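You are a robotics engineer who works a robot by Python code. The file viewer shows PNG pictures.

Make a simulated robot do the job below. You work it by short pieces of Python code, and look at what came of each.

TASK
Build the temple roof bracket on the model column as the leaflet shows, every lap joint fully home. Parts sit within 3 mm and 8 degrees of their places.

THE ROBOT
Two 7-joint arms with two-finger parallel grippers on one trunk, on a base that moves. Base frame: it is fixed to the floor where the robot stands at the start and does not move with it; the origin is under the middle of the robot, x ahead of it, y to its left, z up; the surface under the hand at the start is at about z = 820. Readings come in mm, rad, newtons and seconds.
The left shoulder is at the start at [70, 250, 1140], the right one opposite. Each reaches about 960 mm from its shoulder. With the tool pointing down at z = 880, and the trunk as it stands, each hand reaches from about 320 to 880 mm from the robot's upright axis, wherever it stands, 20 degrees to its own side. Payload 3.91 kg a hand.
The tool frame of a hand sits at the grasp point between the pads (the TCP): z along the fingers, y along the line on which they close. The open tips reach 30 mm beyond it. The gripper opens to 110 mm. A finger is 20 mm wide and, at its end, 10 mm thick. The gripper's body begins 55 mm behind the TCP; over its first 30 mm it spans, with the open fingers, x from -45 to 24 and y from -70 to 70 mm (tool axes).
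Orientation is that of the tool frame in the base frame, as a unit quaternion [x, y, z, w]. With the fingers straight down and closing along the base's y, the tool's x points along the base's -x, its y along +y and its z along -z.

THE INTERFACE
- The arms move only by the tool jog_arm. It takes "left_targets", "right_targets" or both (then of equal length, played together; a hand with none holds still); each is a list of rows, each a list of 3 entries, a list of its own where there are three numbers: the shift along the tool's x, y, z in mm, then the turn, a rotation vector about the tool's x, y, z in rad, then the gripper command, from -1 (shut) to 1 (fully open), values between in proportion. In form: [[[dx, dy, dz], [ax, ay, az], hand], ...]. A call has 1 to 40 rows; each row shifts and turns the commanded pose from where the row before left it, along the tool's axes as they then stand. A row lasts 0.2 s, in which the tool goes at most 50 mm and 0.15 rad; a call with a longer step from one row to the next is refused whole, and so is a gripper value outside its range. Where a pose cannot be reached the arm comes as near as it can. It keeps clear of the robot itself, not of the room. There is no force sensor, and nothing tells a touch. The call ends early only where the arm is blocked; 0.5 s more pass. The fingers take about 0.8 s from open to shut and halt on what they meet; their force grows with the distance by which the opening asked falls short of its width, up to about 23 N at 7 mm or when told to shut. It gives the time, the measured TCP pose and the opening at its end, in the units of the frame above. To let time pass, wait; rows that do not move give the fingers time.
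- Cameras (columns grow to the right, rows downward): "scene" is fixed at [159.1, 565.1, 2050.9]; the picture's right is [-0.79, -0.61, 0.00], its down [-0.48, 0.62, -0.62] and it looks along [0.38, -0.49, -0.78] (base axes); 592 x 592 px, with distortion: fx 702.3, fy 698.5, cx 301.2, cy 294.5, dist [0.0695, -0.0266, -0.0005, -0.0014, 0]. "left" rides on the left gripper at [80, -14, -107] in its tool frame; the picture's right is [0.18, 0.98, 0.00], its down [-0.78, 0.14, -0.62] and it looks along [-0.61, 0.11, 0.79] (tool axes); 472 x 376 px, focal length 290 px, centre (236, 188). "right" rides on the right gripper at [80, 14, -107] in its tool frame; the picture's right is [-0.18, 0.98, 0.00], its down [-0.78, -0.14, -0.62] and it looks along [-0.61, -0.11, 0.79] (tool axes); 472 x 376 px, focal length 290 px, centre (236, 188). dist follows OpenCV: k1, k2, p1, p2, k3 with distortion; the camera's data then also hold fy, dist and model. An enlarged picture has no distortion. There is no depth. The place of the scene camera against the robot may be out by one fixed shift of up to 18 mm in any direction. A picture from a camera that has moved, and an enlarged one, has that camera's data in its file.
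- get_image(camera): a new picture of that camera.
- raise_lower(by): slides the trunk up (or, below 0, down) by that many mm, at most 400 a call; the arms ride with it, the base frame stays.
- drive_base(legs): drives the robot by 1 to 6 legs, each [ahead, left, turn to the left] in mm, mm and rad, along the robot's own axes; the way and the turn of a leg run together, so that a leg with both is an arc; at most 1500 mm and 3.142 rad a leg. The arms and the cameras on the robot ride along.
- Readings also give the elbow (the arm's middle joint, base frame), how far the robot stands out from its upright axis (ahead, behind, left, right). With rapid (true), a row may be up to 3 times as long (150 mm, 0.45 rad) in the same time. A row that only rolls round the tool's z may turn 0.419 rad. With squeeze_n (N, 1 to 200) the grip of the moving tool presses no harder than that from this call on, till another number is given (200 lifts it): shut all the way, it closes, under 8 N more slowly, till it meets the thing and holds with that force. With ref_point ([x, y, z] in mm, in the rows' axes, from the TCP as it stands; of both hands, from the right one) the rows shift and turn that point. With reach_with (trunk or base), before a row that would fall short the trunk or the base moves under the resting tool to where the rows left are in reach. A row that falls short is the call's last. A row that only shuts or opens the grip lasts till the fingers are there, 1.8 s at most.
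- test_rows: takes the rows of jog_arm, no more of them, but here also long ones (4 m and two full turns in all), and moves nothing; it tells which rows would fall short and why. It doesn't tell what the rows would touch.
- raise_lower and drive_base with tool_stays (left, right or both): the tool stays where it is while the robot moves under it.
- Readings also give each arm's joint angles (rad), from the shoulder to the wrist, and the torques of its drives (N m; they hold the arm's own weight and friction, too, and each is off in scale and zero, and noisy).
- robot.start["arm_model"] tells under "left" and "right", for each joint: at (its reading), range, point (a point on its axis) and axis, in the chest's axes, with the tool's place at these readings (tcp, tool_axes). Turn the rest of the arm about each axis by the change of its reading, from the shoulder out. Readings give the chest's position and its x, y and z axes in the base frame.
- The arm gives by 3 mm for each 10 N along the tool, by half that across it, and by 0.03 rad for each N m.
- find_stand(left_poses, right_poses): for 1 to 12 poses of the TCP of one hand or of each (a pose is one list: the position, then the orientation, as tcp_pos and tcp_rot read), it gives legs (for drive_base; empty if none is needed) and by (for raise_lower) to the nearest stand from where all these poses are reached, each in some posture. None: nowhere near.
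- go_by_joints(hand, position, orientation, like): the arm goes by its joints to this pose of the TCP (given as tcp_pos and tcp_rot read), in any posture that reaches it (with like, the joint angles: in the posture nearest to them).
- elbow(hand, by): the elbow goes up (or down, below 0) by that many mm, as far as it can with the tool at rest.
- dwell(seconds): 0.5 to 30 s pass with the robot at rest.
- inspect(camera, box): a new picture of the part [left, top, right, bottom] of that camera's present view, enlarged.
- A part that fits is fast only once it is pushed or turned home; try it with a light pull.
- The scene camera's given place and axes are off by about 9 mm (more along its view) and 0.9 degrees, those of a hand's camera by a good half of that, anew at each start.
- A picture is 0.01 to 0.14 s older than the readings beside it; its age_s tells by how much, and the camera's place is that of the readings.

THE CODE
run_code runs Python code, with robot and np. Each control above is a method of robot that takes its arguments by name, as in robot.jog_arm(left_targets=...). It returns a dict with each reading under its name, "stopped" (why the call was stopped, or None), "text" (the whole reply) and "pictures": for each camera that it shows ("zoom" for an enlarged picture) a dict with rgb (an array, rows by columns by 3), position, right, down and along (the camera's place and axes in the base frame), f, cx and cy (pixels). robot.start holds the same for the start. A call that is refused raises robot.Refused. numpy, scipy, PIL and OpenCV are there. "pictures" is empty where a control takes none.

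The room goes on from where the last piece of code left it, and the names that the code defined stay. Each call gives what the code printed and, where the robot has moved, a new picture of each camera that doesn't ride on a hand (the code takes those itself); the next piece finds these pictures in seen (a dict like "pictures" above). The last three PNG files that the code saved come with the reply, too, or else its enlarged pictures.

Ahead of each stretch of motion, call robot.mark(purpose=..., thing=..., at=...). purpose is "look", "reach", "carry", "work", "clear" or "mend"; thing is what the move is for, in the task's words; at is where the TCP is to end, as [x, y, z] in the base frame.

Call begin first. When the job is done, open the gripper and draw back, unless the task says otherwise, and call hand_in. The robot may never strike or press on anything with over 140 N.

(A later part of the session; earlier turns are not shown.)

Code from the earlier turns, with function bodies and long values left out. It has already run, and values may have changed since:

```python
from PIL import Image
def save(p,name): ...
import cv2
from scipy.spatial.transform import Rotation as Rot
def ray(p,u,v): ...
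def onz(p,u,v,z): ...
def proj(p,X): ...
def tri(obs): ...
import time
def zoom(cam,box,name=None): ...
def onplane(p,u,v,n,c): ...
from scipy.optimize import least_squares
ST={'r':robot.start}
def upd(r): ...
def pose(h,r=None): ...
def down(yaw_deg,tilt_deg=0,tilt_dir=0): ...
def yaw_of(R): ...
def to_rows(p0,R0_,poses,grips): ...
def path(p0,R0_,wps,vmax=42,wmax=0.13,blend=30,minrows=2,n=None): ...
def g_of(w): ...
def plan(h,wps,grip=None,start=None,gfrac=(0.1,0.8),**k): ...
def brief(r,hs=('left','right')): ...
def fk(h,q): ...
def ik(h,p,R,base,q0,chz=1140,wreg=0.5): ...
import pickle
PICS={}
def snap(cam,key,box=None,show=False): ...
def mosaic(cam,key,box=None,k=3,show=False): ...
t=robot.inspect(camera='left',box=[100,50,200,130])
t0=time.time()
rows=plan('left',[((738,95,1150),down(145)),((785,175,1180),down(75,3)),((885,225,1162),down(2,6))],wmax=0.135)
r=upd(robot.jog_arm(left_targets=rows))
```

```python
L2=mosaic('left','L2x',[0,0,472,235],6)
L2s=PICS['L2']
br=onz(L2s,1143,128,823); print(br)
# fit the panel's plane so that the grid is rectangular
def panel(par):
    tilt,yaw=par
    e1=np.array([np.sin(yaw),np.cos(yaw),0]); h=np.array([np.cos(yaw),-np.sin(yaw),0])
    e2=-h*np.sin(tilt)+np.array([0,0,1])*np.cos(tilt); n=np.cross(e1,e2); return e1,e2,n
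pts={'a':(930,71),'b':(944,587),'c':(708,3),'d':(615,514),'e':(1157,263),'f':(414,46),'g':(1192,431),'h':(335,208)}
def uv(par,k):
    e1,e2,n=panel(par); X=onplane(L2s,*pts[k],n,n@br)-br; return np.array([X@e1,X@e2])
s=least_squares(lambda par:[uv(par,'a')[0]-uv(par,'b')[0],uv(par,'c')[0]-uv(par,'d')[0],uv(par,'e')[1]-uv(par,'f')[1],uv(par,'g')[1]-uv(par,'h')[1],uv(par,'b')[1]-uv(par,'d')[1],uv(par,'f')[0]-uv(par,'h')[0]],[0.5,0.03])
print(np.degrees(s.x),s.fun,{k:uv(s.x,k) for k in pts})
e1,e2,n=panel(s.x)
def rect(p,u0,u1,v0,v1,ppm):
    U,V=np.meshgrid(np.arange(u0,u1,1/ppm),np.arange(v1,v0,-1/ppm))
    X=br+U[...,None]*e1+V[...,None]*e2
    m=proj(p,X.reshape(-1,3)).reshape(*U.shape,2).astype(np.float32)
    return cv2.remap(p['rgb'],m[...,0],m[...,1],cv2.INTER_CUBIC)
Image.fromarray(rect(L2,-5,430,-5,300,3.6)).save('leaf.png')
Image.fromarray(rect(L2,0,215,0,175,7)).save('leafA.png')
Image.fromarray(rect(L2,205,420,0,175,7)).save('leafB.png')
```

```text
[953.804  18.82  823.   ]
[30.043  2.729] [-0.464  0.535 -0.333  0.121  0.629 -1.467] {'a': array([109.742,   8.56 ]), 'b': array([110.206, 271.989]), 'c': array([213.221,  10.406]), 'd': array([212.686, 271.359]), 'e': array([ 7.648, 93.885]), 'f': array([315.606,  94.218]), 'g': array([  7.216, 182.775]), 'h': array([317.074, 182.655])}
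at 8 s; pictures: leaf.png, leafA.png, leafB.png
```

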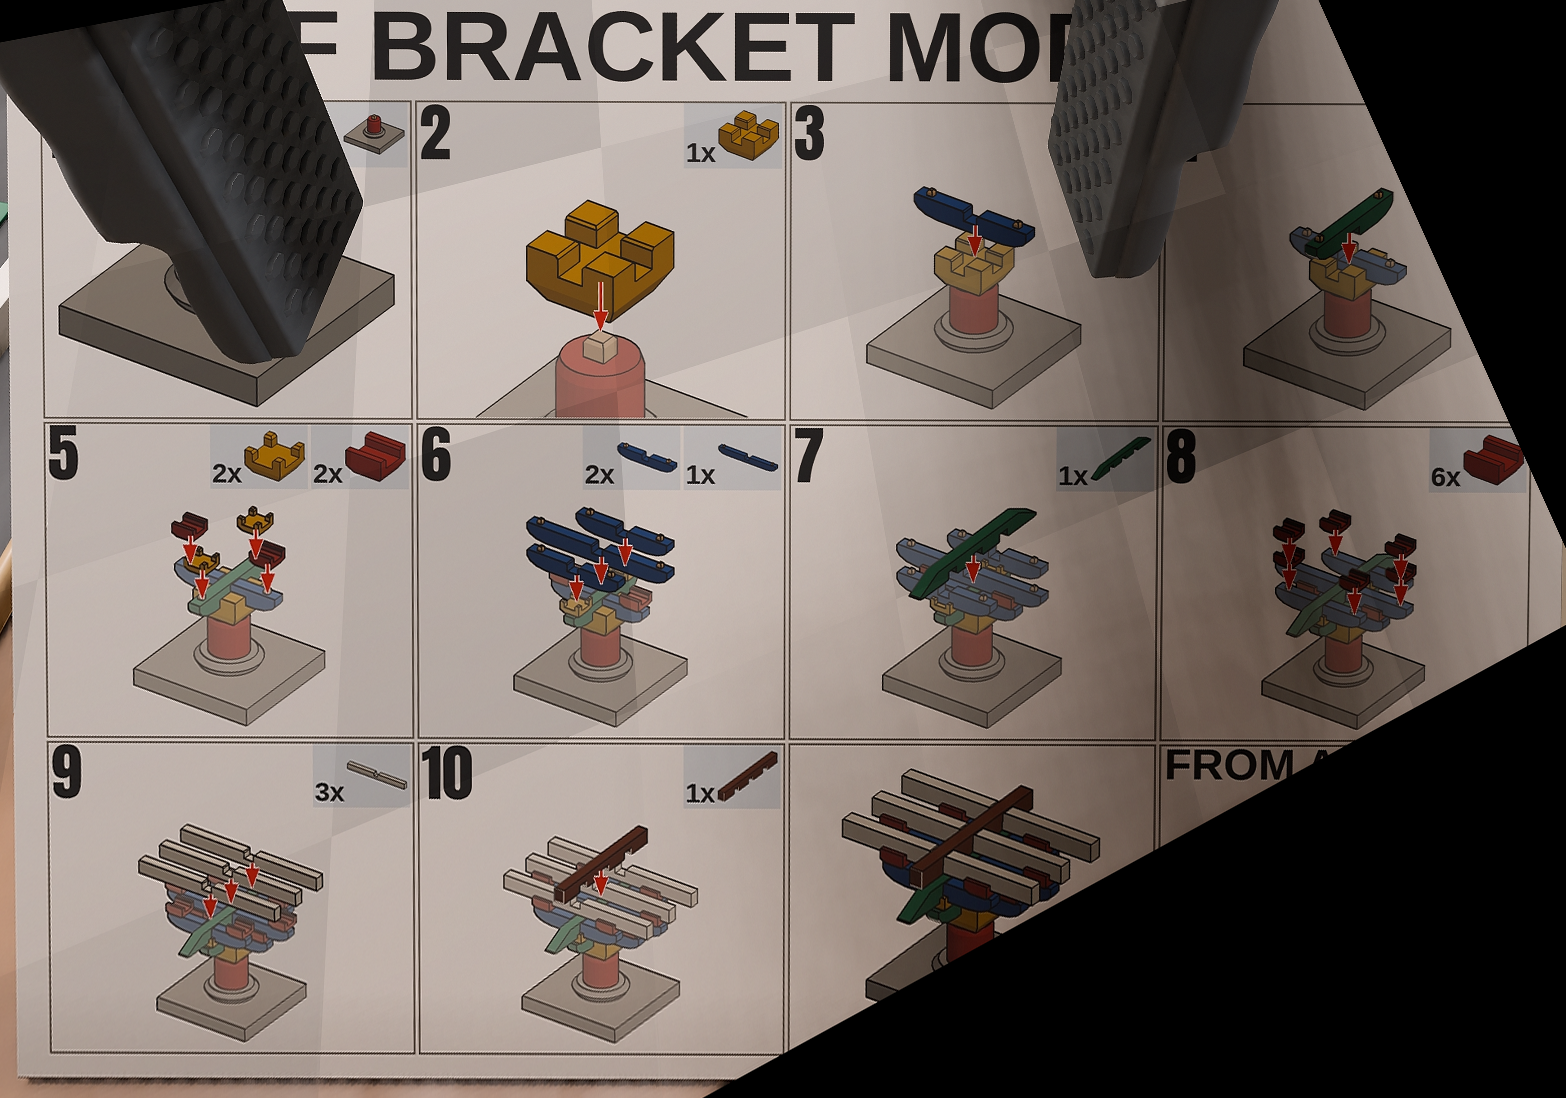

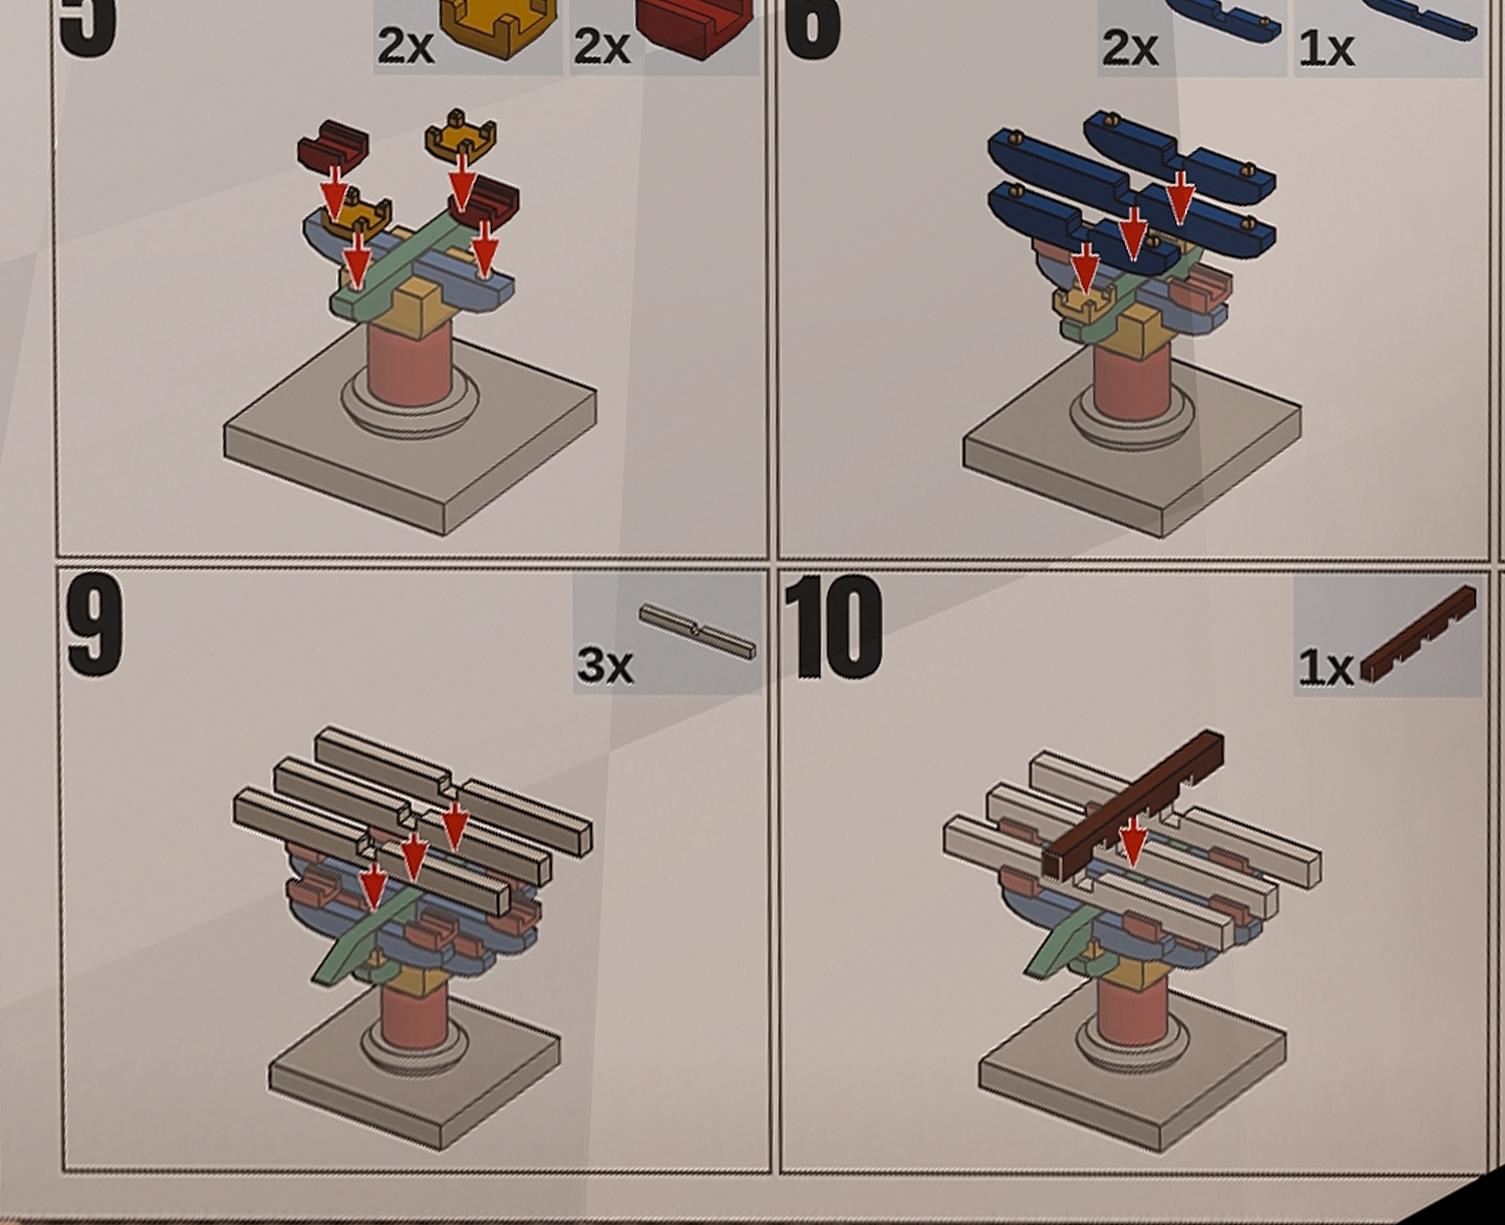

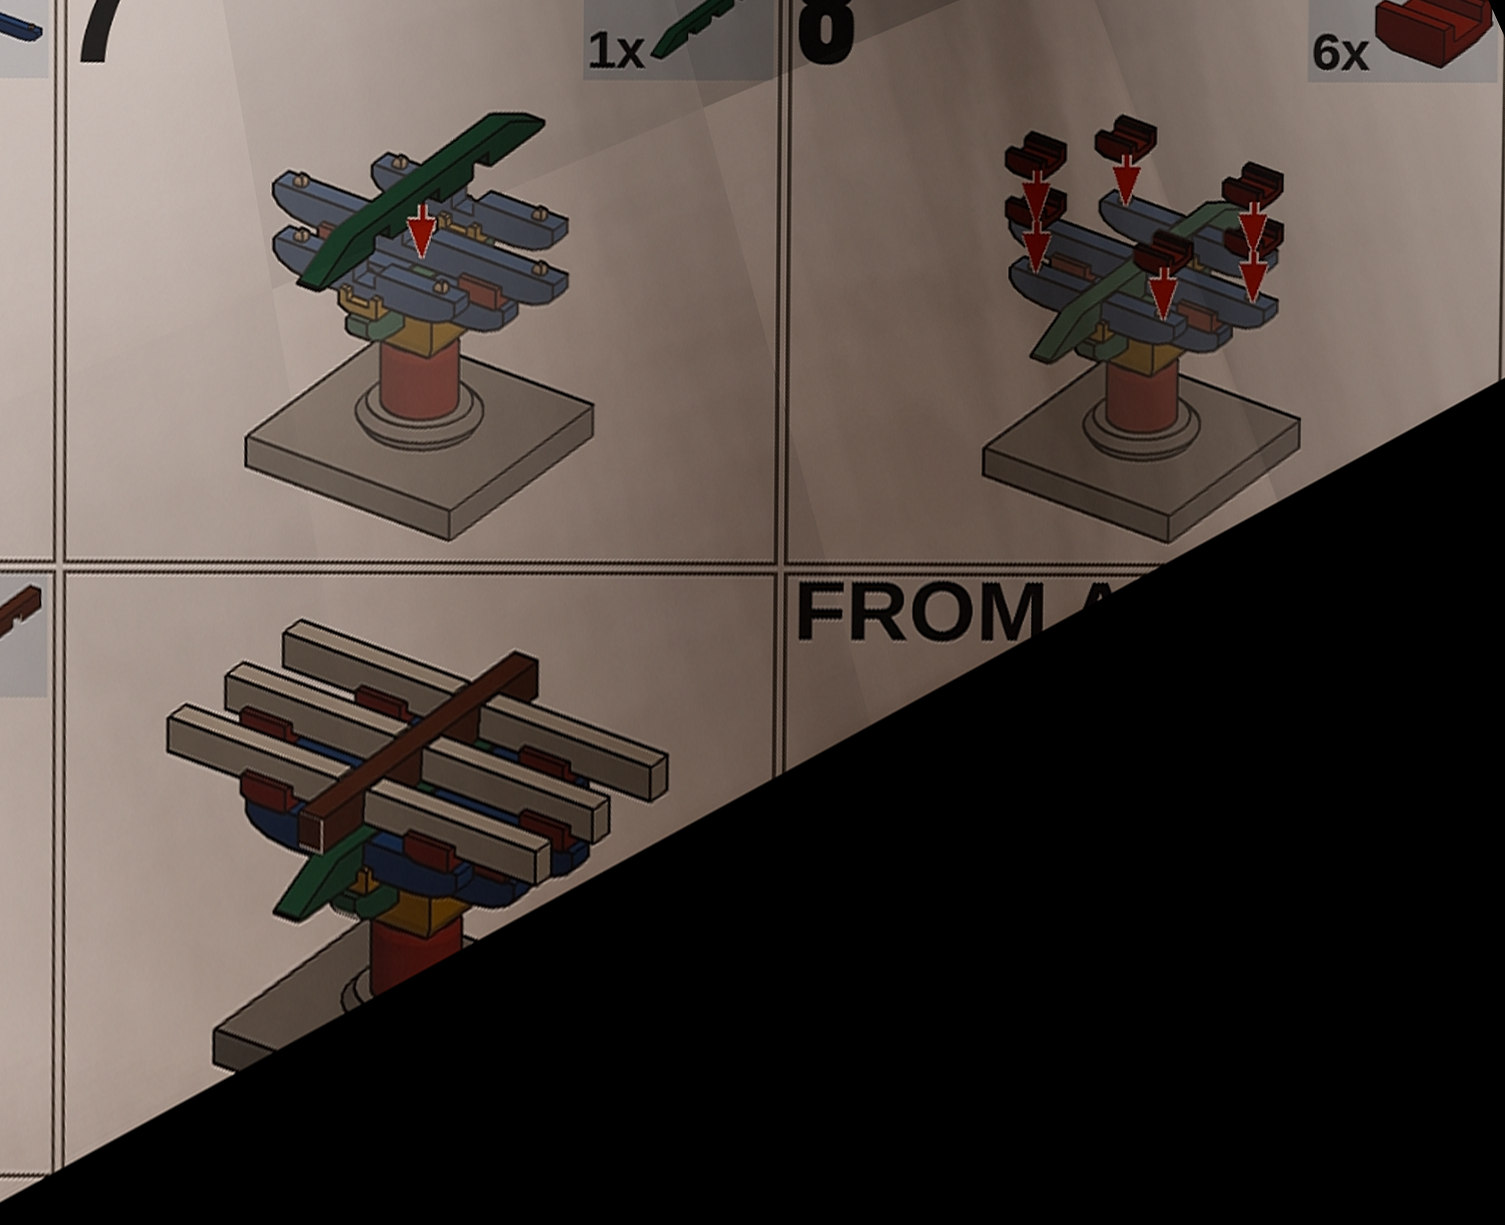

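```python
def cam_nom(h):
    p=PICS['L1' if h=='left' else 'R1']; tp,tR=p['tcp']
    C=np.stack([p['right'],p['down'],p['along']],1)
    return tR.inv().apply(p['position']-tp), tR.inv().as_matrix()@C
print(cam_nom('left'),cam_nom('right'))
def vcam(h,p,R):
    t,C=cam_nom(h); C=R.as_matrix()@C
    return dict(position=np.array(p)+R.apply(t),right=C[:,0],down=C[:,1],along=C[:,2],f=290.1,cx=236,cy=188)
cs=[br+u*e1+v*e2 for u,v in [(318,8),(422,8),(422,94),(318,94),(8,272),(110,272),(8,183),(422,272)]]
for P,y,tl in [((905,280,1162),2,18),((905,270,1165),2,16)]:
    print(proj(vcam('left',P,down(y,tl)),cs).round(0).tolist())
S1=PICS['S1']
S2=mosaic('scene','S2',[150,130,510,470],4,True)
parts_px=dict(big=(735,165),brown=(540,278),redA=(685,260),redB=(578,372),redC=(519,408),blue1=(690,398),blue2=(520,462),ang=(650,545),white1=(1003,378),white2=(773,580),white3=(490,714),yel1=(430,568),yel2=(756,755),redD=(686,872),redE=(906,665),redF=(996,563),redG=(1187,597),redH=(1148,657),blueL=(1182,503),blue3=(1047,766),garm=(310,520))
P0={k:onz(S1,*v,838)-[31,-11,0] for k,v in parts_px.items()}
P0['col']=onz(S1,354,1066,905)-[29,-10,0]
for k,v in P0.items(): print(k,v)
for b in [(75,-100,20),(75,-120,25),(70,-100,30),(70,-130,15)]:
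    a=np.radians(b[2]); sh=np.array(b[:2])+Rot.from_euler('z',a).apply([69,-248.5,0])[:2]
    print(b,sh,{k:int(np.linalg.norm(v[:2]-sh)) for k,v in P0.items()})
```

```text
(array([  81.615,  -16.37 , -107.403]), array([[ 0.176, -0.776, -0.605],
       [ 0.984,  0.14 ,  0.107],
       [ 0.002, -0.615,  0.789]])) (array([  80.606,   16.18 , -109.346]), array([[-0.18 , -0.776, -0.605],
       [ 0.984, -0.142, -0.111],
       [ 0.001, -0.615,  0.789]]))
[[193.0, 63.0], [119.0, 43.0], [96.0, 74.0], [182.0, 96.0], [453.0, 272.0], [362.0, 254.0], [422.0, 203.0], [11.0, 185.0]]
[[187.0, 53.0], [113.0, 32.0], [88.0, 64.0], [175.0, 87.0], [442.0, 264.0], [351.0, 246.0], [415.0, 195.0], [2.0, 177.0]]
big [ 899.189 -550.902  838.   ]
brown [ 933.069 -393.699  838.   ]
redA [ 872.041 -461.387  838.   ]
redB [ 864.79  -344.878  838.   ]
redC [ 874.073 -300.157  838.   ]
blue1 [ 798.983 -368.904  838.   ]
blue2 [ 846.438 -266.915  838.   ]
ang [ 747.972 -262.733  838.   ]
white1 [ 661.111 -497.013  838.   ]
white2 [ 677.556 -284.605  838.   ]
white3 [ 743.266 -113.42   838.   ]
yel1 [ 835.723 -172.772  838.   ]
yel2 [ 613.204 -179.624  838.   ]
redD [597.56  -96.185 838.   ]
redE [ 584.219 -279.999  838.   ]
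redF [ 585.279 -372.287  838.   ]
redG [ 487.161 -416.97   838.   ]
redH [ 482.134 -366.521  838.   ]
blueL [ 525.443 -476.221  838.   ]
blue3 [ 486.145 -269.214  838.   ]
garm [ 913.208 -158.112  838.   ]
col [630.586 122.254 905.   ]
(75, -100, 20) [ 224.831 -309.914] {'big': 716, 'brown': 713, 'redA': 664, 'redB': 640, 'redC': 649, 'blue1': 577, 'blue2': 623, 'ang': 525, 'white1': 474, 'white2': 453, 'white3': 554, 'yel1': 626, 'yel2': 409, 'redD': 429, 'redE': 360, 'redF': 365, 'redG': 283, 'redH': 263, 'blueL': 343, 'blue3': 264, 'garm': 704, 'col': 592}
(75, -120, 25) [ 242.556 -316.057] {'big': 697, 'brown': 694, 'redA': 646, 'redB': 622, 'redC': 631, 'blue1': 558, 'blue2': 605, 'ang': 508, 'white1': 455, 'white2': 436, 'white3': 540, 'yel1': 610, 'yel2': 394, 'redD': 417, 'redE': 343, 'redF': 347, 'redG': 264, 'redH': 244, 'blueL': 325, 'blue3': 248, 'garm': 688, 'col': 585}
(70, -100, 30) [ 254.006 -280.707] {'big': 699, 'brown': 688, 'redA': 643, 'redB': 614, 'redC': 620, 'blue1': 552, 'blue2': 592, 'ang': 494, 'white1': 461, 'white2': 423, 'white3': 517, 'yel1': 591, 'yel2': 373, 'redD': 389, 'redE': 330, 'redF': 343, 'redG': 270, 'redH': 243, 'blueL': 334, 'blue3': 232, 'garm': 670, 'col': 551}
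(70, -130, 15) [ 200.965 -352.174] {'big': 725, 'brown': 733, 'redA': 679, 'redB': 663, 'redC': 675, 'blue1': 598, 'blue2': 651, 'ang': 554, 'white1': 482, 'white2': 481, 'white3': 592, 'yel1': 659, 'yel2': 446, 'redD': 472, 'redE': 389, 'redF': 384, 'redG': 293, 'redH': 281, 'blueL': 347, 'blue3': 297, 'garm': 738, 'col': 640}
at 8 s; pictures: S2.png
```

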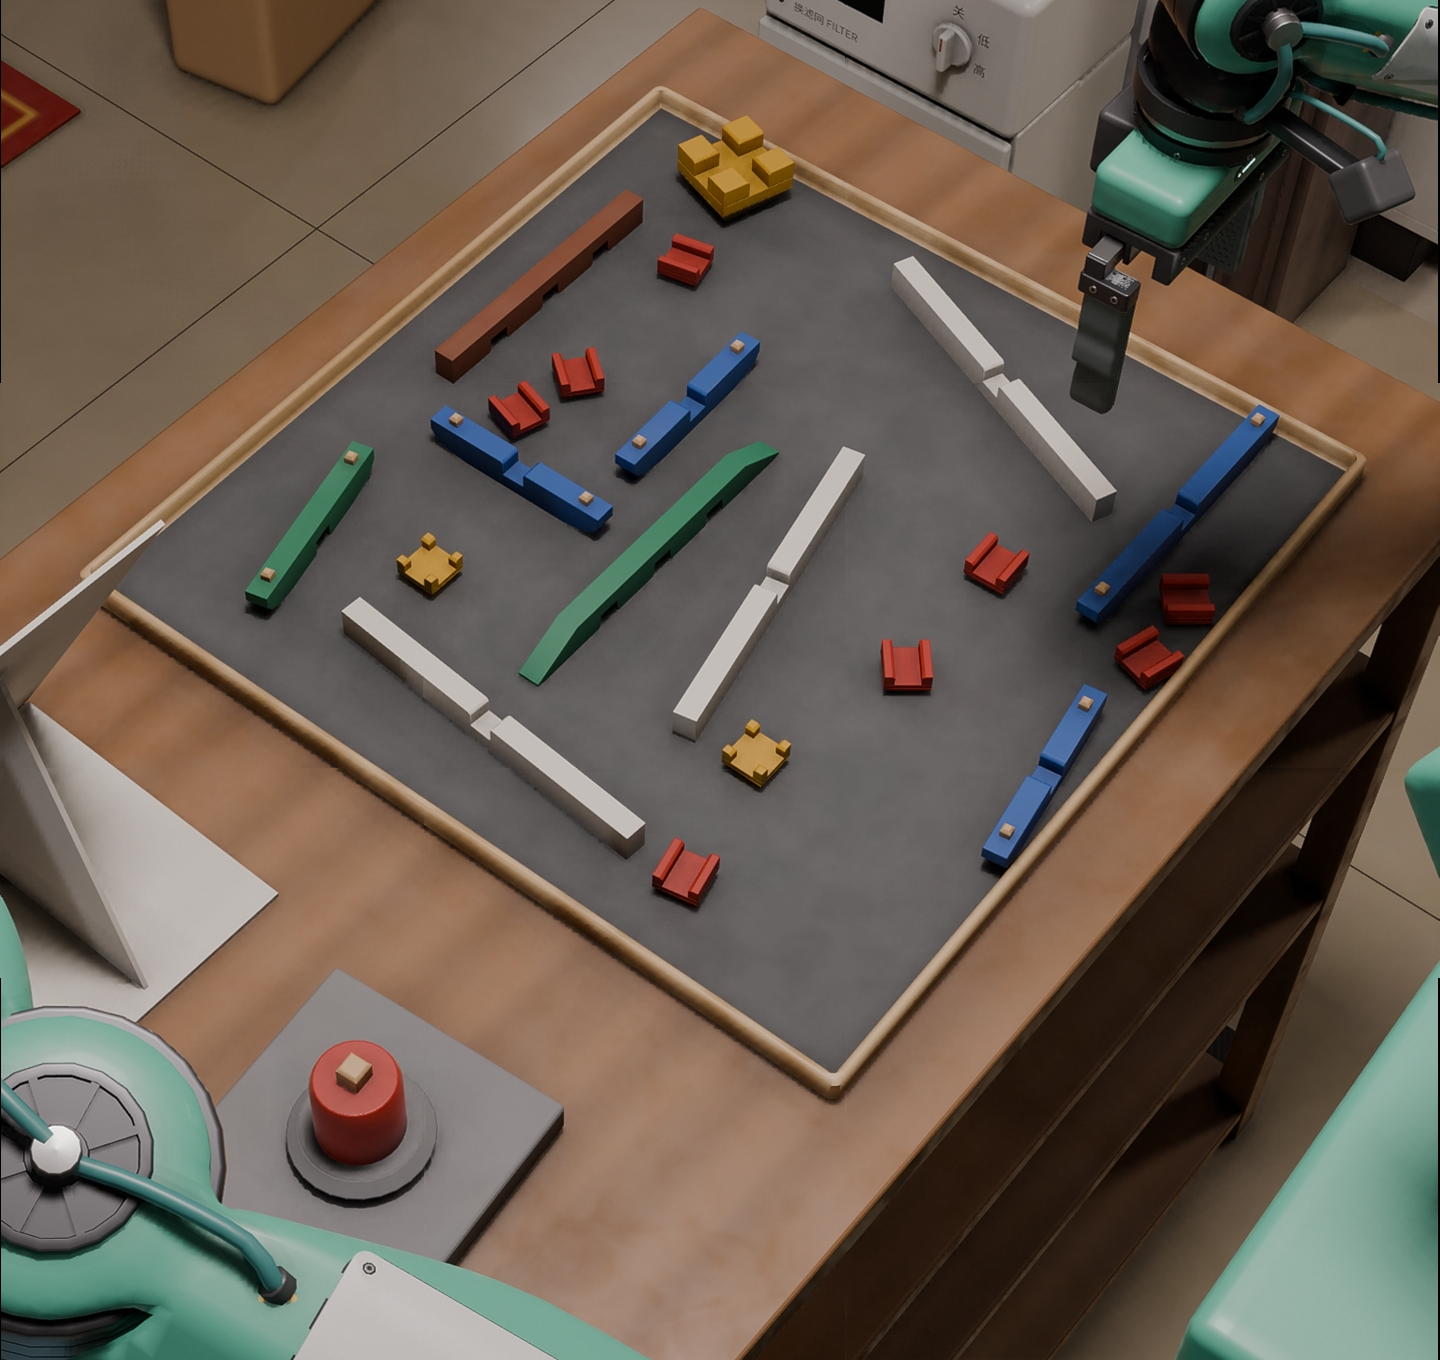

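```python
robot.mark(purpose='look',thing='leaflet',at=[905,280,1162])
r=upd(robot.jog_arm(left_targets=plan('left',[((905,280,1162),down(2,18))]))); brief(r)
L3=mosaic('left','L3x',[0,0,472,260],6)
Image.fromarray(rect(L3,-5,430,-5,300,3.4)).save('leaf.png')
Image.fromarray(rect(L3,205,430,0,100,7)).save('leafB.png')
Image.fromarray(rect(L2,205,430,180,280,7)).save('leafC.png')
```

```text
left [ 906.1  280.1 1162.6] yaw 1.92 z-axis [ 0.302  0.003 -0.953] w 110.3 q [1.834, 0.412, -1.497, 0.771, 1.497, -1.58, -2.751] elbow [504.9, 389.9, 1239.3]
right [ 518.6 -371.5 1095. ] yaw -180.00 z-axis [-0.002  0.002 -1.   ] w 110.1 q [1.407, 1.23, -0.935, 2.11, -1.36, 2.007, -2.232] elbow [292.6, -623.1, 1128.5]
t 8.6 stopped None base [77.8, 0.6, -0.001] chest [78.9, -0.7, 1139.0]
at 9 s; pictures: scene, leaf.png, leafB.png, leafC.png
```

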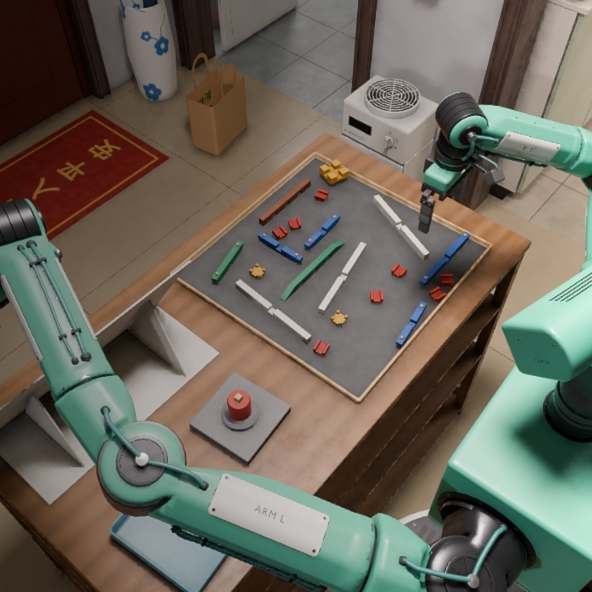

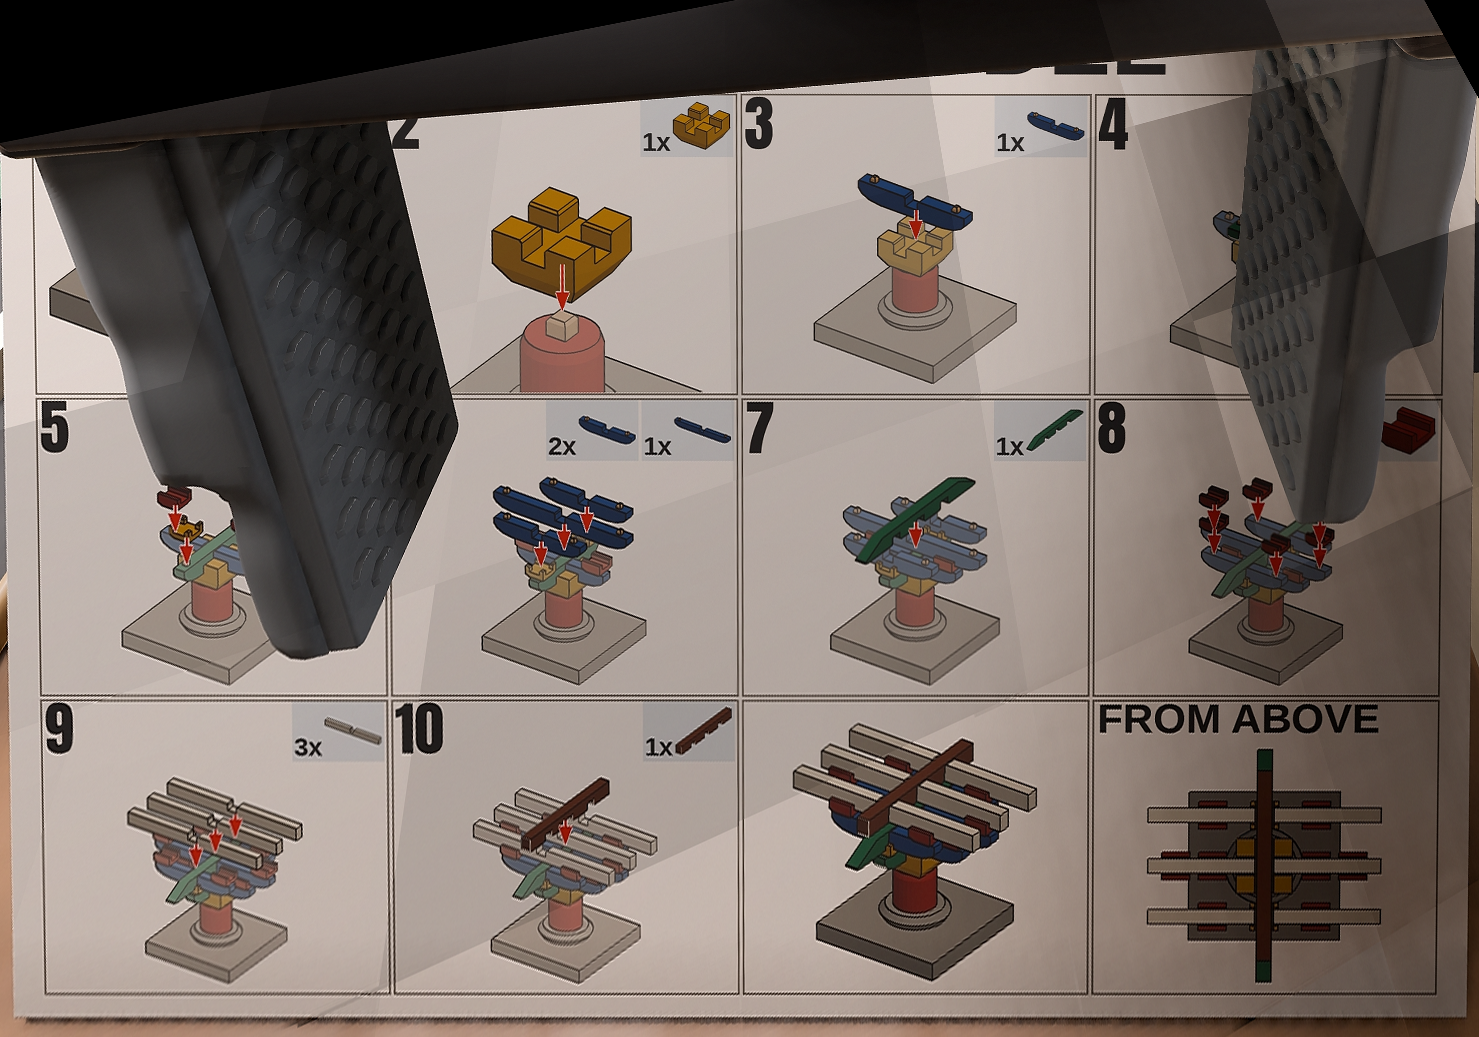

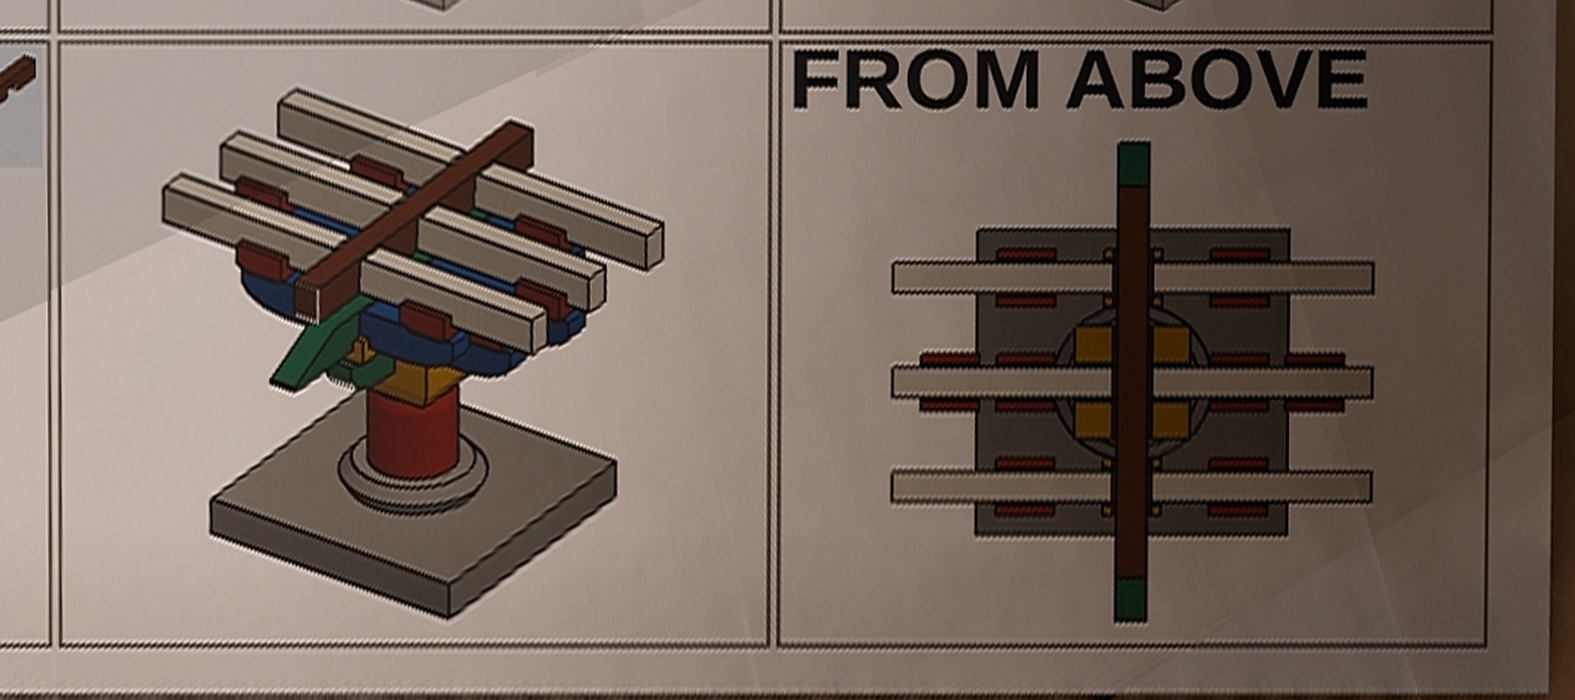

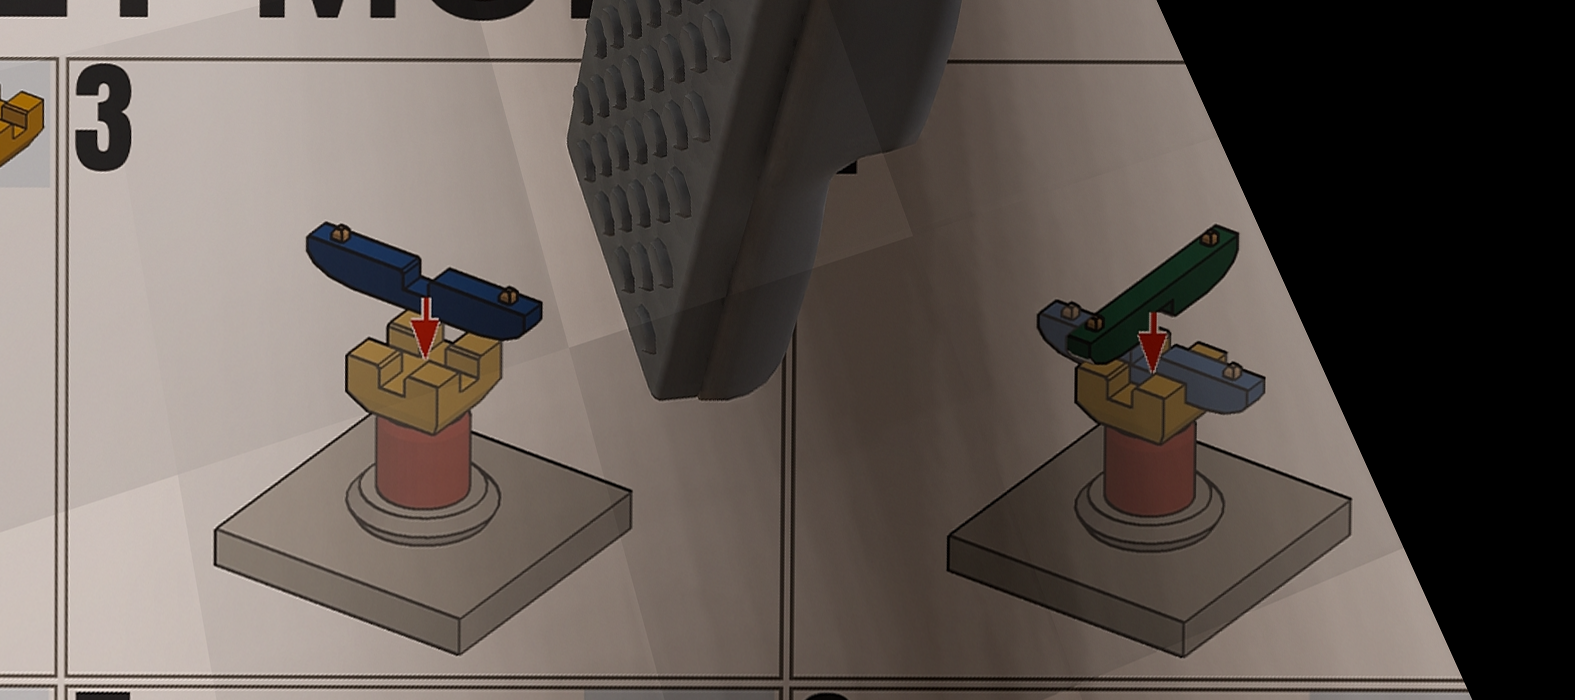

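```python
for k in ['_f','_t']: PICS.pop(k,None)
pickle.dump(PICS,open('pics0.pkl','wb'))
def cam_pose_to_tool(h,cpos,az,pitch):
    t,C=cam_nom(h); a=np.radians(az); p=np.radians(pitch)
    al=np.array([np.cos(a)*np.cos(p),np.sin(a)*np.cos(p),-np.sin(p)]); rt=np.array([np.sin(a),-np.cos(a),0]); dn=np.cross(al,rt)
    R=Rot.from_matrix(np.stack([rt,dn,al],1)@np.linalg.inv(C)); return np.array(cpos)-R.apply(t),R
COL=np.array([631,122.])
B=(75,-100,np.radians(18))
for az in (125,135,145):
    a=np.radians(az); cp=np.r_[COL+330*np.array([np.cos(a),np.sin(a)]),1062]
    p,R=cam_pose_to_tool('left',cp,az-180,37)
    q=np.array(ST['r']['left_joint angles'])
    p0,R0_=pose('left'); Rb=Rot.from_euler('z',B[2]); p0=Rb.apply(p0-[78,0,0])+[B[0],B[1],0]; R0_=Rb*R0_
    print(az,p,R.as_matrix().T.round(2).tolist())
    for pp,RR in path(p0,R0_,[((650,400,1150),down(-10,40,-10)),(p,R)],n=10):
        q,e=ik('left',pp,RR,B,q); print('  ',pp,q,round(e,2),Rb.apply(fk('left',q)[2][3])+[B[0],B[1],1140])
```

```text
125 [502.485 302.129 980.529] [[-0.15, -0.09, 0.98], [-0.81, -0.57, -0.18], [0.57, -0.82, 0.02]]
   [ 754.364  418.459 1160.435] [ 1.811  0.526 -1.476  0.984  1.497 -1.517 -2.735] 0.0 [ 330.934  440.731 1227.803]
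   [ 711.064  410.8   1156.106] [ 1.775  0.724 -1.429  1.313  1.495 -1.396 -2.769] 0.0 [ 272.79   491.772 1207.403]
   [ 668.201  402.875 1151.077] [ 1.727  0.891 -1.381  1.552  1.511 -1.262 -2.867] 0.0 [ 217.265  524.714 1186.21 ]
   [ 634.343  389.551 1131.881] [ 1.693  1.041 -1.414  1.737  1.57  -1.033 -2.972] 1.53 [ 162.63   545.264 1170.444]
   [ 607.667  371.914 1101.367] [ 1.82   1.161 -1.7    1.913  1.571 -0.673 -2.972] 17.53 [ 112.705  554.207 1181.729]
   [ 581.039  354.247 1070.775] [ 2.36   1.097 -2.536  2.04   1.563 -0.072 -2.972] 30.46 [  91.037  538.515 1265.553]
   [ 554.411  336.58  1040.183] [ 2.244  1.168 -2.536  1.97   0.382  0.35  -1.994] 0.01 [  81.107  548.711 1231.836]
   [ 527.782  318.913 1009.591] [ 1.998  1.235 -2.389  1.962  0.497  0.541 -2.323] 0.0 [  75.107  556.87  1187.006]
   [510.474 307.429 989.706] [ 1.866  1.233 -2.341  1.939  0.544  0.694 -2.498] 0.0 [  81.156  558.249 1169.631]
   [502.485 302.129 980.529] [ 1.812  1.224 -2.326  1.924  0.555  0.768 -2.567] 0.0 [  86.162  558.389 1162.841]
135 [473.159 277.076 980.529] [[-0.14, -0.11, 0.98], [-0.7, -0.7, -0.18], [0.71, -0.71, 0.02]]
   [ 755.607  418.678 1160.559] [ 1.812  0.519 -1.478  0.973  1.497 -1.521 -2.735] 0.0 [ 332.693  438.849 1228.361]
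   [ 714.791  411.46  1156.478] [ 1.779  0.708 -1.433  1.289  1.495 -1.406 -2.764] 0.0 [ 277.644  488.233 1209.221]
   [ 673.527  404.058 1152.181] [ 1.736  0.869 -1.388  1.524  1.508 -1.282 -2.849] 0.0 [ 224.558  521.075 1189.299]
   [ 635.987  389.988 1136.122] [ 1.66   1.018 -1.35   1.726  1.527 -1.104 -2.937] 0.0 [ 171.744  543.087 1165.277]
   [ 603.418  367.62  1105.359] [ 1.798  1.161 -1.649  1.914  1.57  -0.733 -2.972] 4.03 [ 113.372  554.392 1179.012]
   [ 570.441  344.698 1073.756] [ 2.332  1.15  -2.446  2.066  1.57  -0.189 -2.972] 10.73 [  78.685  544.088 1250.092]
   [ 537.464  321.775 1042.154] [ 2.283  1.229 -2.536  2.112  0.487  0.126 -2.094] 0.03 [  58.388  551.382 1222.461]
   [ 504.487  298.853 1010.551] [ 1.936  1.343 -2.298  2.144  0.697  0.29  -2.559] 0.0 [  37.961  558.534 1165.252]
   [483.052 283.953 990.009] [ 1.794  1.35  -2.264  2.142  0.767  0.455 -2.773] 0.0 [  37.909  559.182 1150.443]
   [473.159 277.076 980.529] [ 1.74   1.343 -2.262  2.135  0.775  0.536 -2.847] 0.0 [  40.87   559.429 1145.35 ]
145 [448.628 247.311 980.529] [[-0.11, -0.14, 0.98], [-0.56, -0.81, -0.18], [0.82, -0.58, 0.02]]
   [ 756.662  418.865 1160.665] [ 1.812  0.514 -1.479  0.963  1.497 -1.523 -2.735] 0.0 [ 334.193  437.225 1228.833]
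   [ 717.956  412.019 1156.795] [ 1.782  0.695 -1.437  1.268  1.495 -1.416 -2.759] 0.0 [ 281.779  485.125 1210.76 ]
   [ 679.222  405.168 1152.922] [ 1.742  0.849 -1.394  1.495  1.505 -1.299 -2.836] 0.0 [ 231.685  517.367 1191.947]
   [ 638.933  390.85  1139.719] [ 1.679  0.998 -1.358  1.709  1.513 -1.143 -2.908] 0.0 [ 178.901  540.579 1170.072]
   [ 601.762  363.424 1109.404] [ 1.573  1.143 -1.349  1.93   1.453 -0.886 -2.901] 0.0 [ 124.303  554.619 1145.365]
   [ 562.994  334.029 1076.777] [ 1.454  1.271 -1.371  2.109  1.342 -0.597 -2.895] 0.0 [  73.078  559.498 1128.327]
   [ 524.226  304.633 1044.151] [ 1.296  1.368 -1.393  2.237  1.117 -0.293 -2.836] 0.0 [  32.088  558.239 1116.463]
   [ 485.458  275.237 1011.524] [ 0.599  1.382 -0.867  2.308  0.759 -0.069 -2.732] 0.01 [  -2.208  549.333 1073.045]
   [460.258 256.13  990.317] [ 0.213  1.334 -0.593  2.325  0.744  0.073 -2.897] 0.0 [ -22.945  538.571 1041.292]
   [448.628 247.311 980.529] [ 0.126  1.318 -0.565  2.325  0.726  0.151 -2.957] 0.0 [ -29.736  534.673 1032.712]
at 9 s; pictures: none, as the robot has not moved
```

```python
robot.mark(purpose='reach',thing='large yellow block',at=[609,-318,1095])
r=upd(robot.drive_base(legs=[[-18.6,-98.3,float(np.radians(18))]])); brief(r)
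B=tuple(r['robot x, y, heading']); Rb=Rot.from_euler('z',B[2])
a=np.radians(130); cp=np.r_[COL+330*np.array([np.cos(a),np.sin(a)]),1062]
LP,LR=cam_pose_to_tool('left',cp,130-180,37)
q0=np.array(r['left_joint angles'])
qL,e=ik('left',LP,LR,B,np.array([1.6,1.28,-2.1,2.03,0.65,0.65,-2.6])); print(LP,qL,e)
for s_ in np.linspace(0,1,9):
    a_,b_,c_=fk('left',q0+(qL-q0)*s_); print(Rb.apply(a_+30*b_[:,2])+[B[0],B[1],1140],Rb.apply(c_[5])+[B[0],B[1],1140])
mosaic('right','R2',[0,0,472,250],4,True); mosaic('left','L4',[0,0,472,250],3,True);
```

```text
left [ 773.8  425.5 1163.9] yaw 20.36 z-axis [ 0.289  0.098 -0.952] w 110.3 q [1.833, 0.417, -1.494, 0.778, 1.497, -1.576, -2.747] elbow [361.3, 405.4, 1234.8]
right [ 609.  -316.  1095.2] yaw -161.81 z-axis [-0.     0.002 -1.   ] w 110.1 q [1.407, 1.23, -0.935, 2.11, -1.36, 2.007, -2.232] elbow [475.8, -625.7, 1128.4]
t 10.4 stopped None base [73.7, -101.5, 0.317] chest [77.1, -102.0, 1139.6]
[487.275 290.243 980.529] [ 1.64   1.312 -2.124  2.024  0.547  0.621 -2.598] 0.00031600660612344817
[ 774.021  427.352 1142.038] [ 708.505  405.982 1350.972]
[ 795.91   475.666 1122.776] [ 688.709  425.407 1308.207]
[ 806.854  504.426 1104.758] [ 663.033  442.407 1259.262]
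[ 804.797  509.257 1083.346] [ 630.286  456.127 1206.332]
[ 786.433  489.756 1056.427] [ 589.771  465.4   1151.995]
[ 748.028  448.99  1025.967] [ 541.49   468.928 1099.087]
[687.113 392.749 997.951] [ 486.257  465.51  1050.536]
[604.139 328.808 980.537] [ 425.702  454.284 1009.147]
[503.182 266.132 981.015] [362.149 434.948 977.398]
at 10 s; pictures: scene, R2.png, L4.png
```

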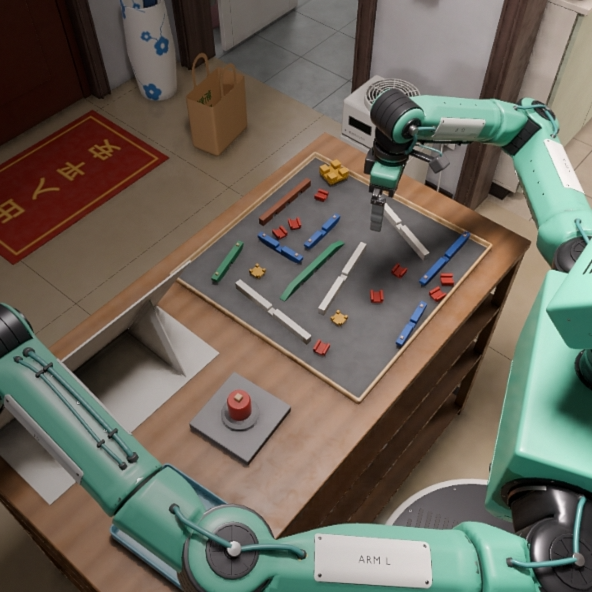

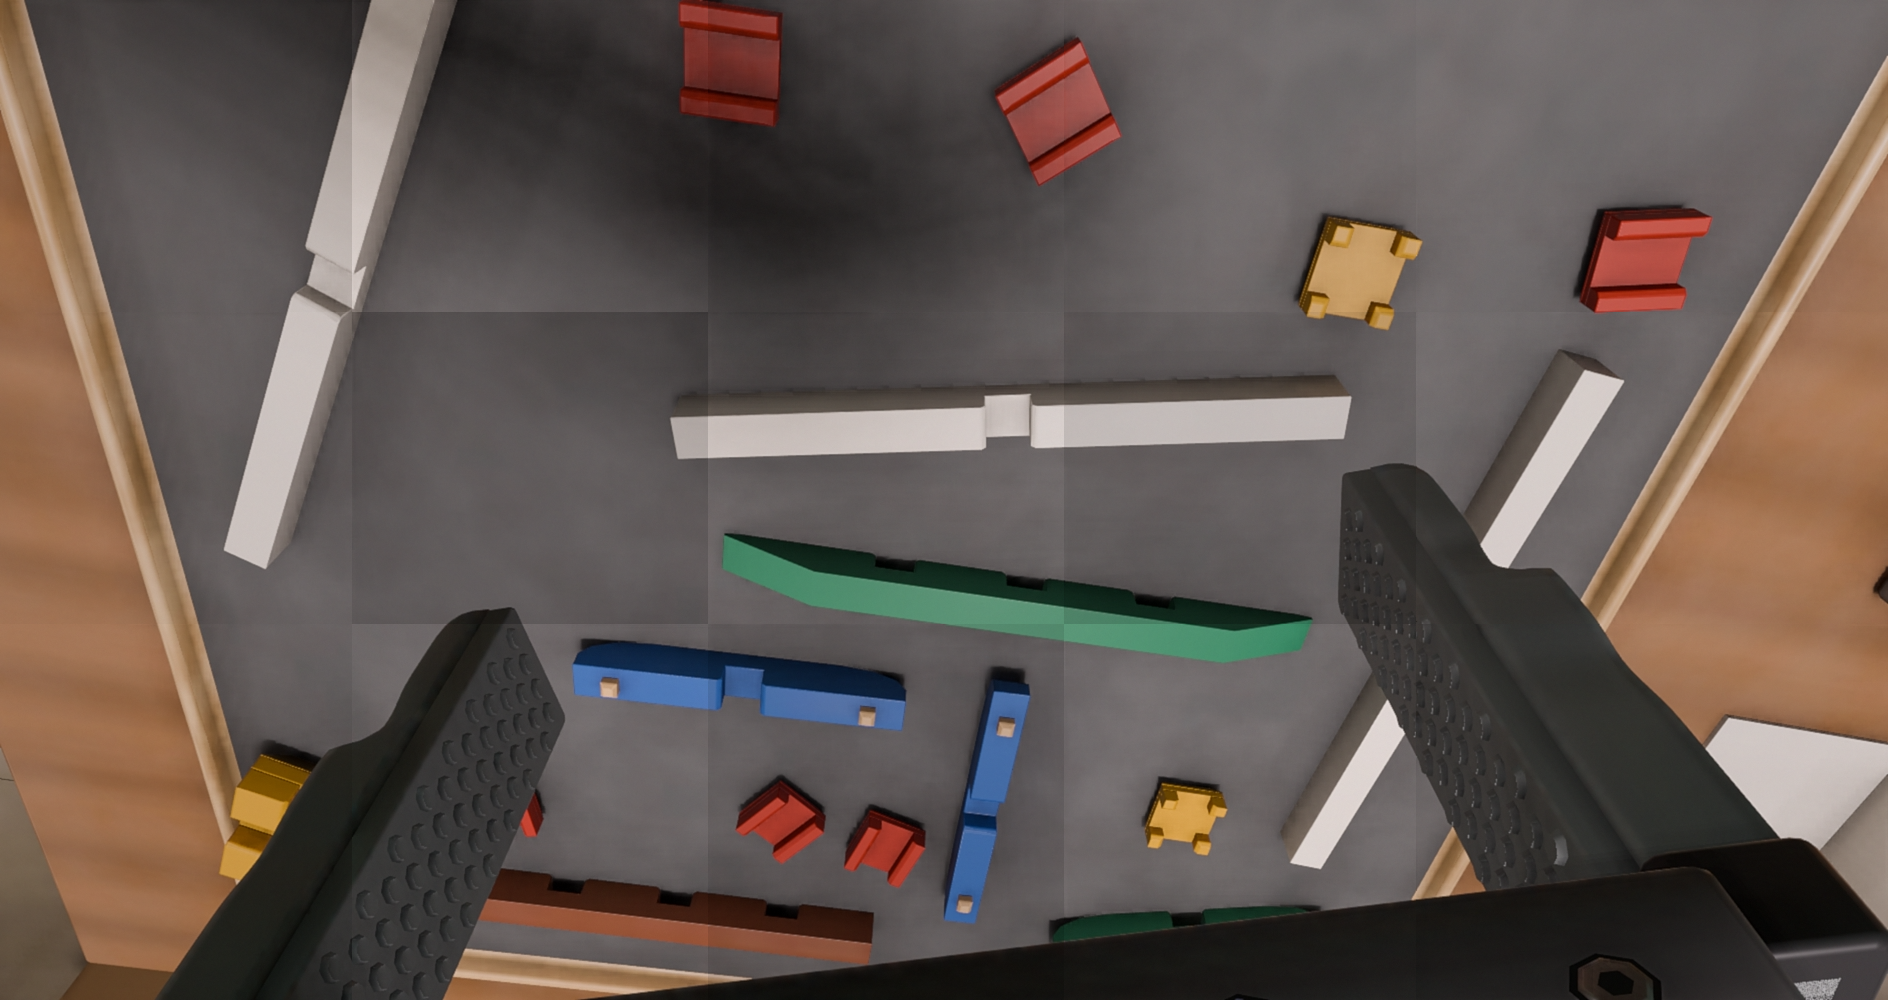

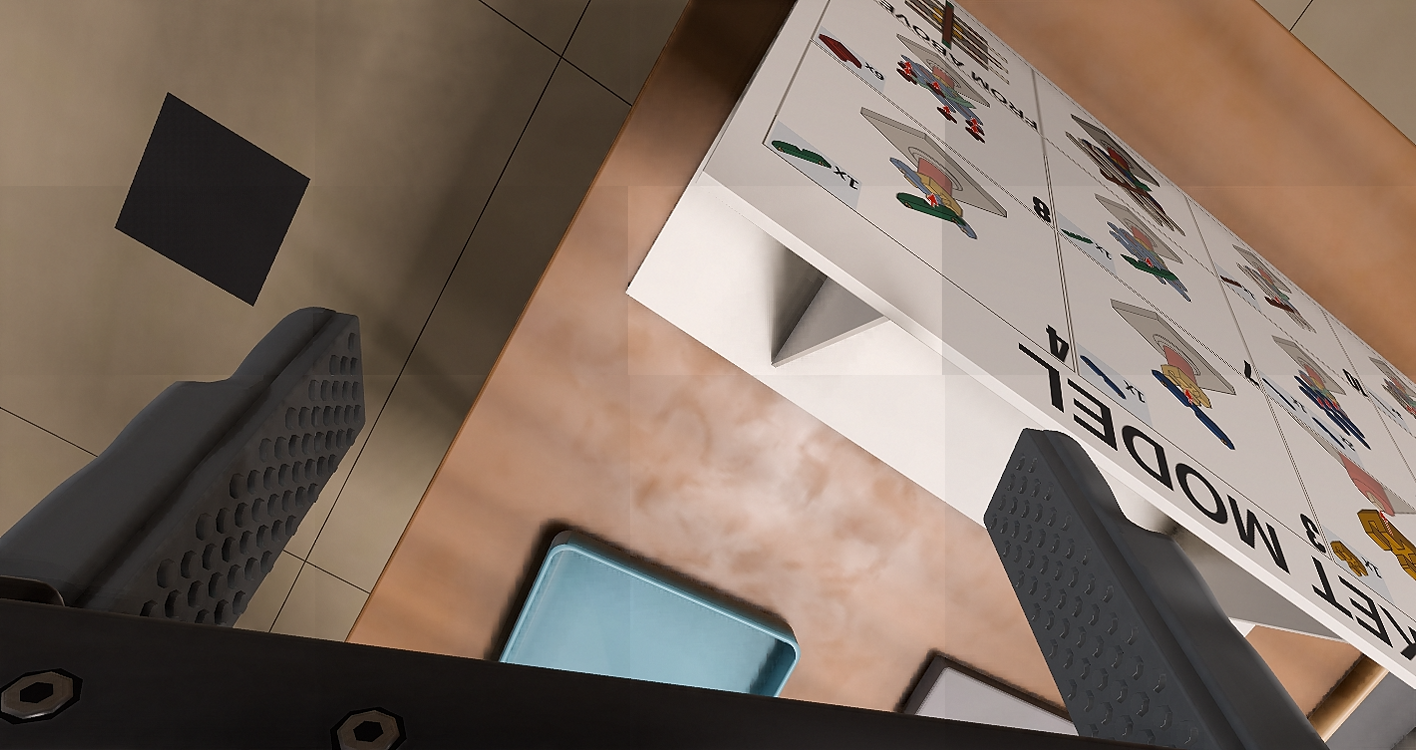

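```python
mid=((640,395,1140),down(-8,48,-8))
qm,e=ik('left',*mid,B,q0); print(qm,e)
for s_ in np.linspace(0,1,7):
    a_,b_,c_=fk('left',qm+(qL-qm)*s_); print(Rb.apply(a_+30*b_[:,2])+[B[0],B[1],1140],Rb.apply(c_[5])+[B[0],B[1],1140])
print(robot.test_rows(left_targets=plan('left',[mid]))['text'])
rows=plan('left',[mid,(LP,LR)]); print(len(rows))
print(robot.test_rows(left_targets=rows)['text'])
```

```text
[ 1.666  1.028 -1.37   1.754  1.428 -1.039 -2.819] 0.002069627980256735
[ 658.753  390.806 1119.926] [ 496.813  413.554 1267.1  ]
[ 675.145  397.725 1098.674] [ 490.194  418.986 1215.907]
[ 676.335  391.512 1077.421] [ 477.042  424.834 1164.452]
[ 660.845  371.722 1054.174] [ 457.315  430.197 1113.826]
[ 627.116  340.877 1028.723] [ 431.233  434.197 1065.104]
[ 574.29   303.697 1003.081] [ 399.275  436.017 1019.311]
[503.182 266.132 981.015] [362.149 434.948 977.398]
every row is in reach
16
left hand would fall short: row 10, 11, 12, 13 (row 10: joint 7 at its end (1 is at the shoulder); short by 27.0 mm and 0.14 rad; another posture of the arm reaches the last pose; with reach_with the robot looks for a place from which the rows are in reach)
at 10 s; pictures: scene
```

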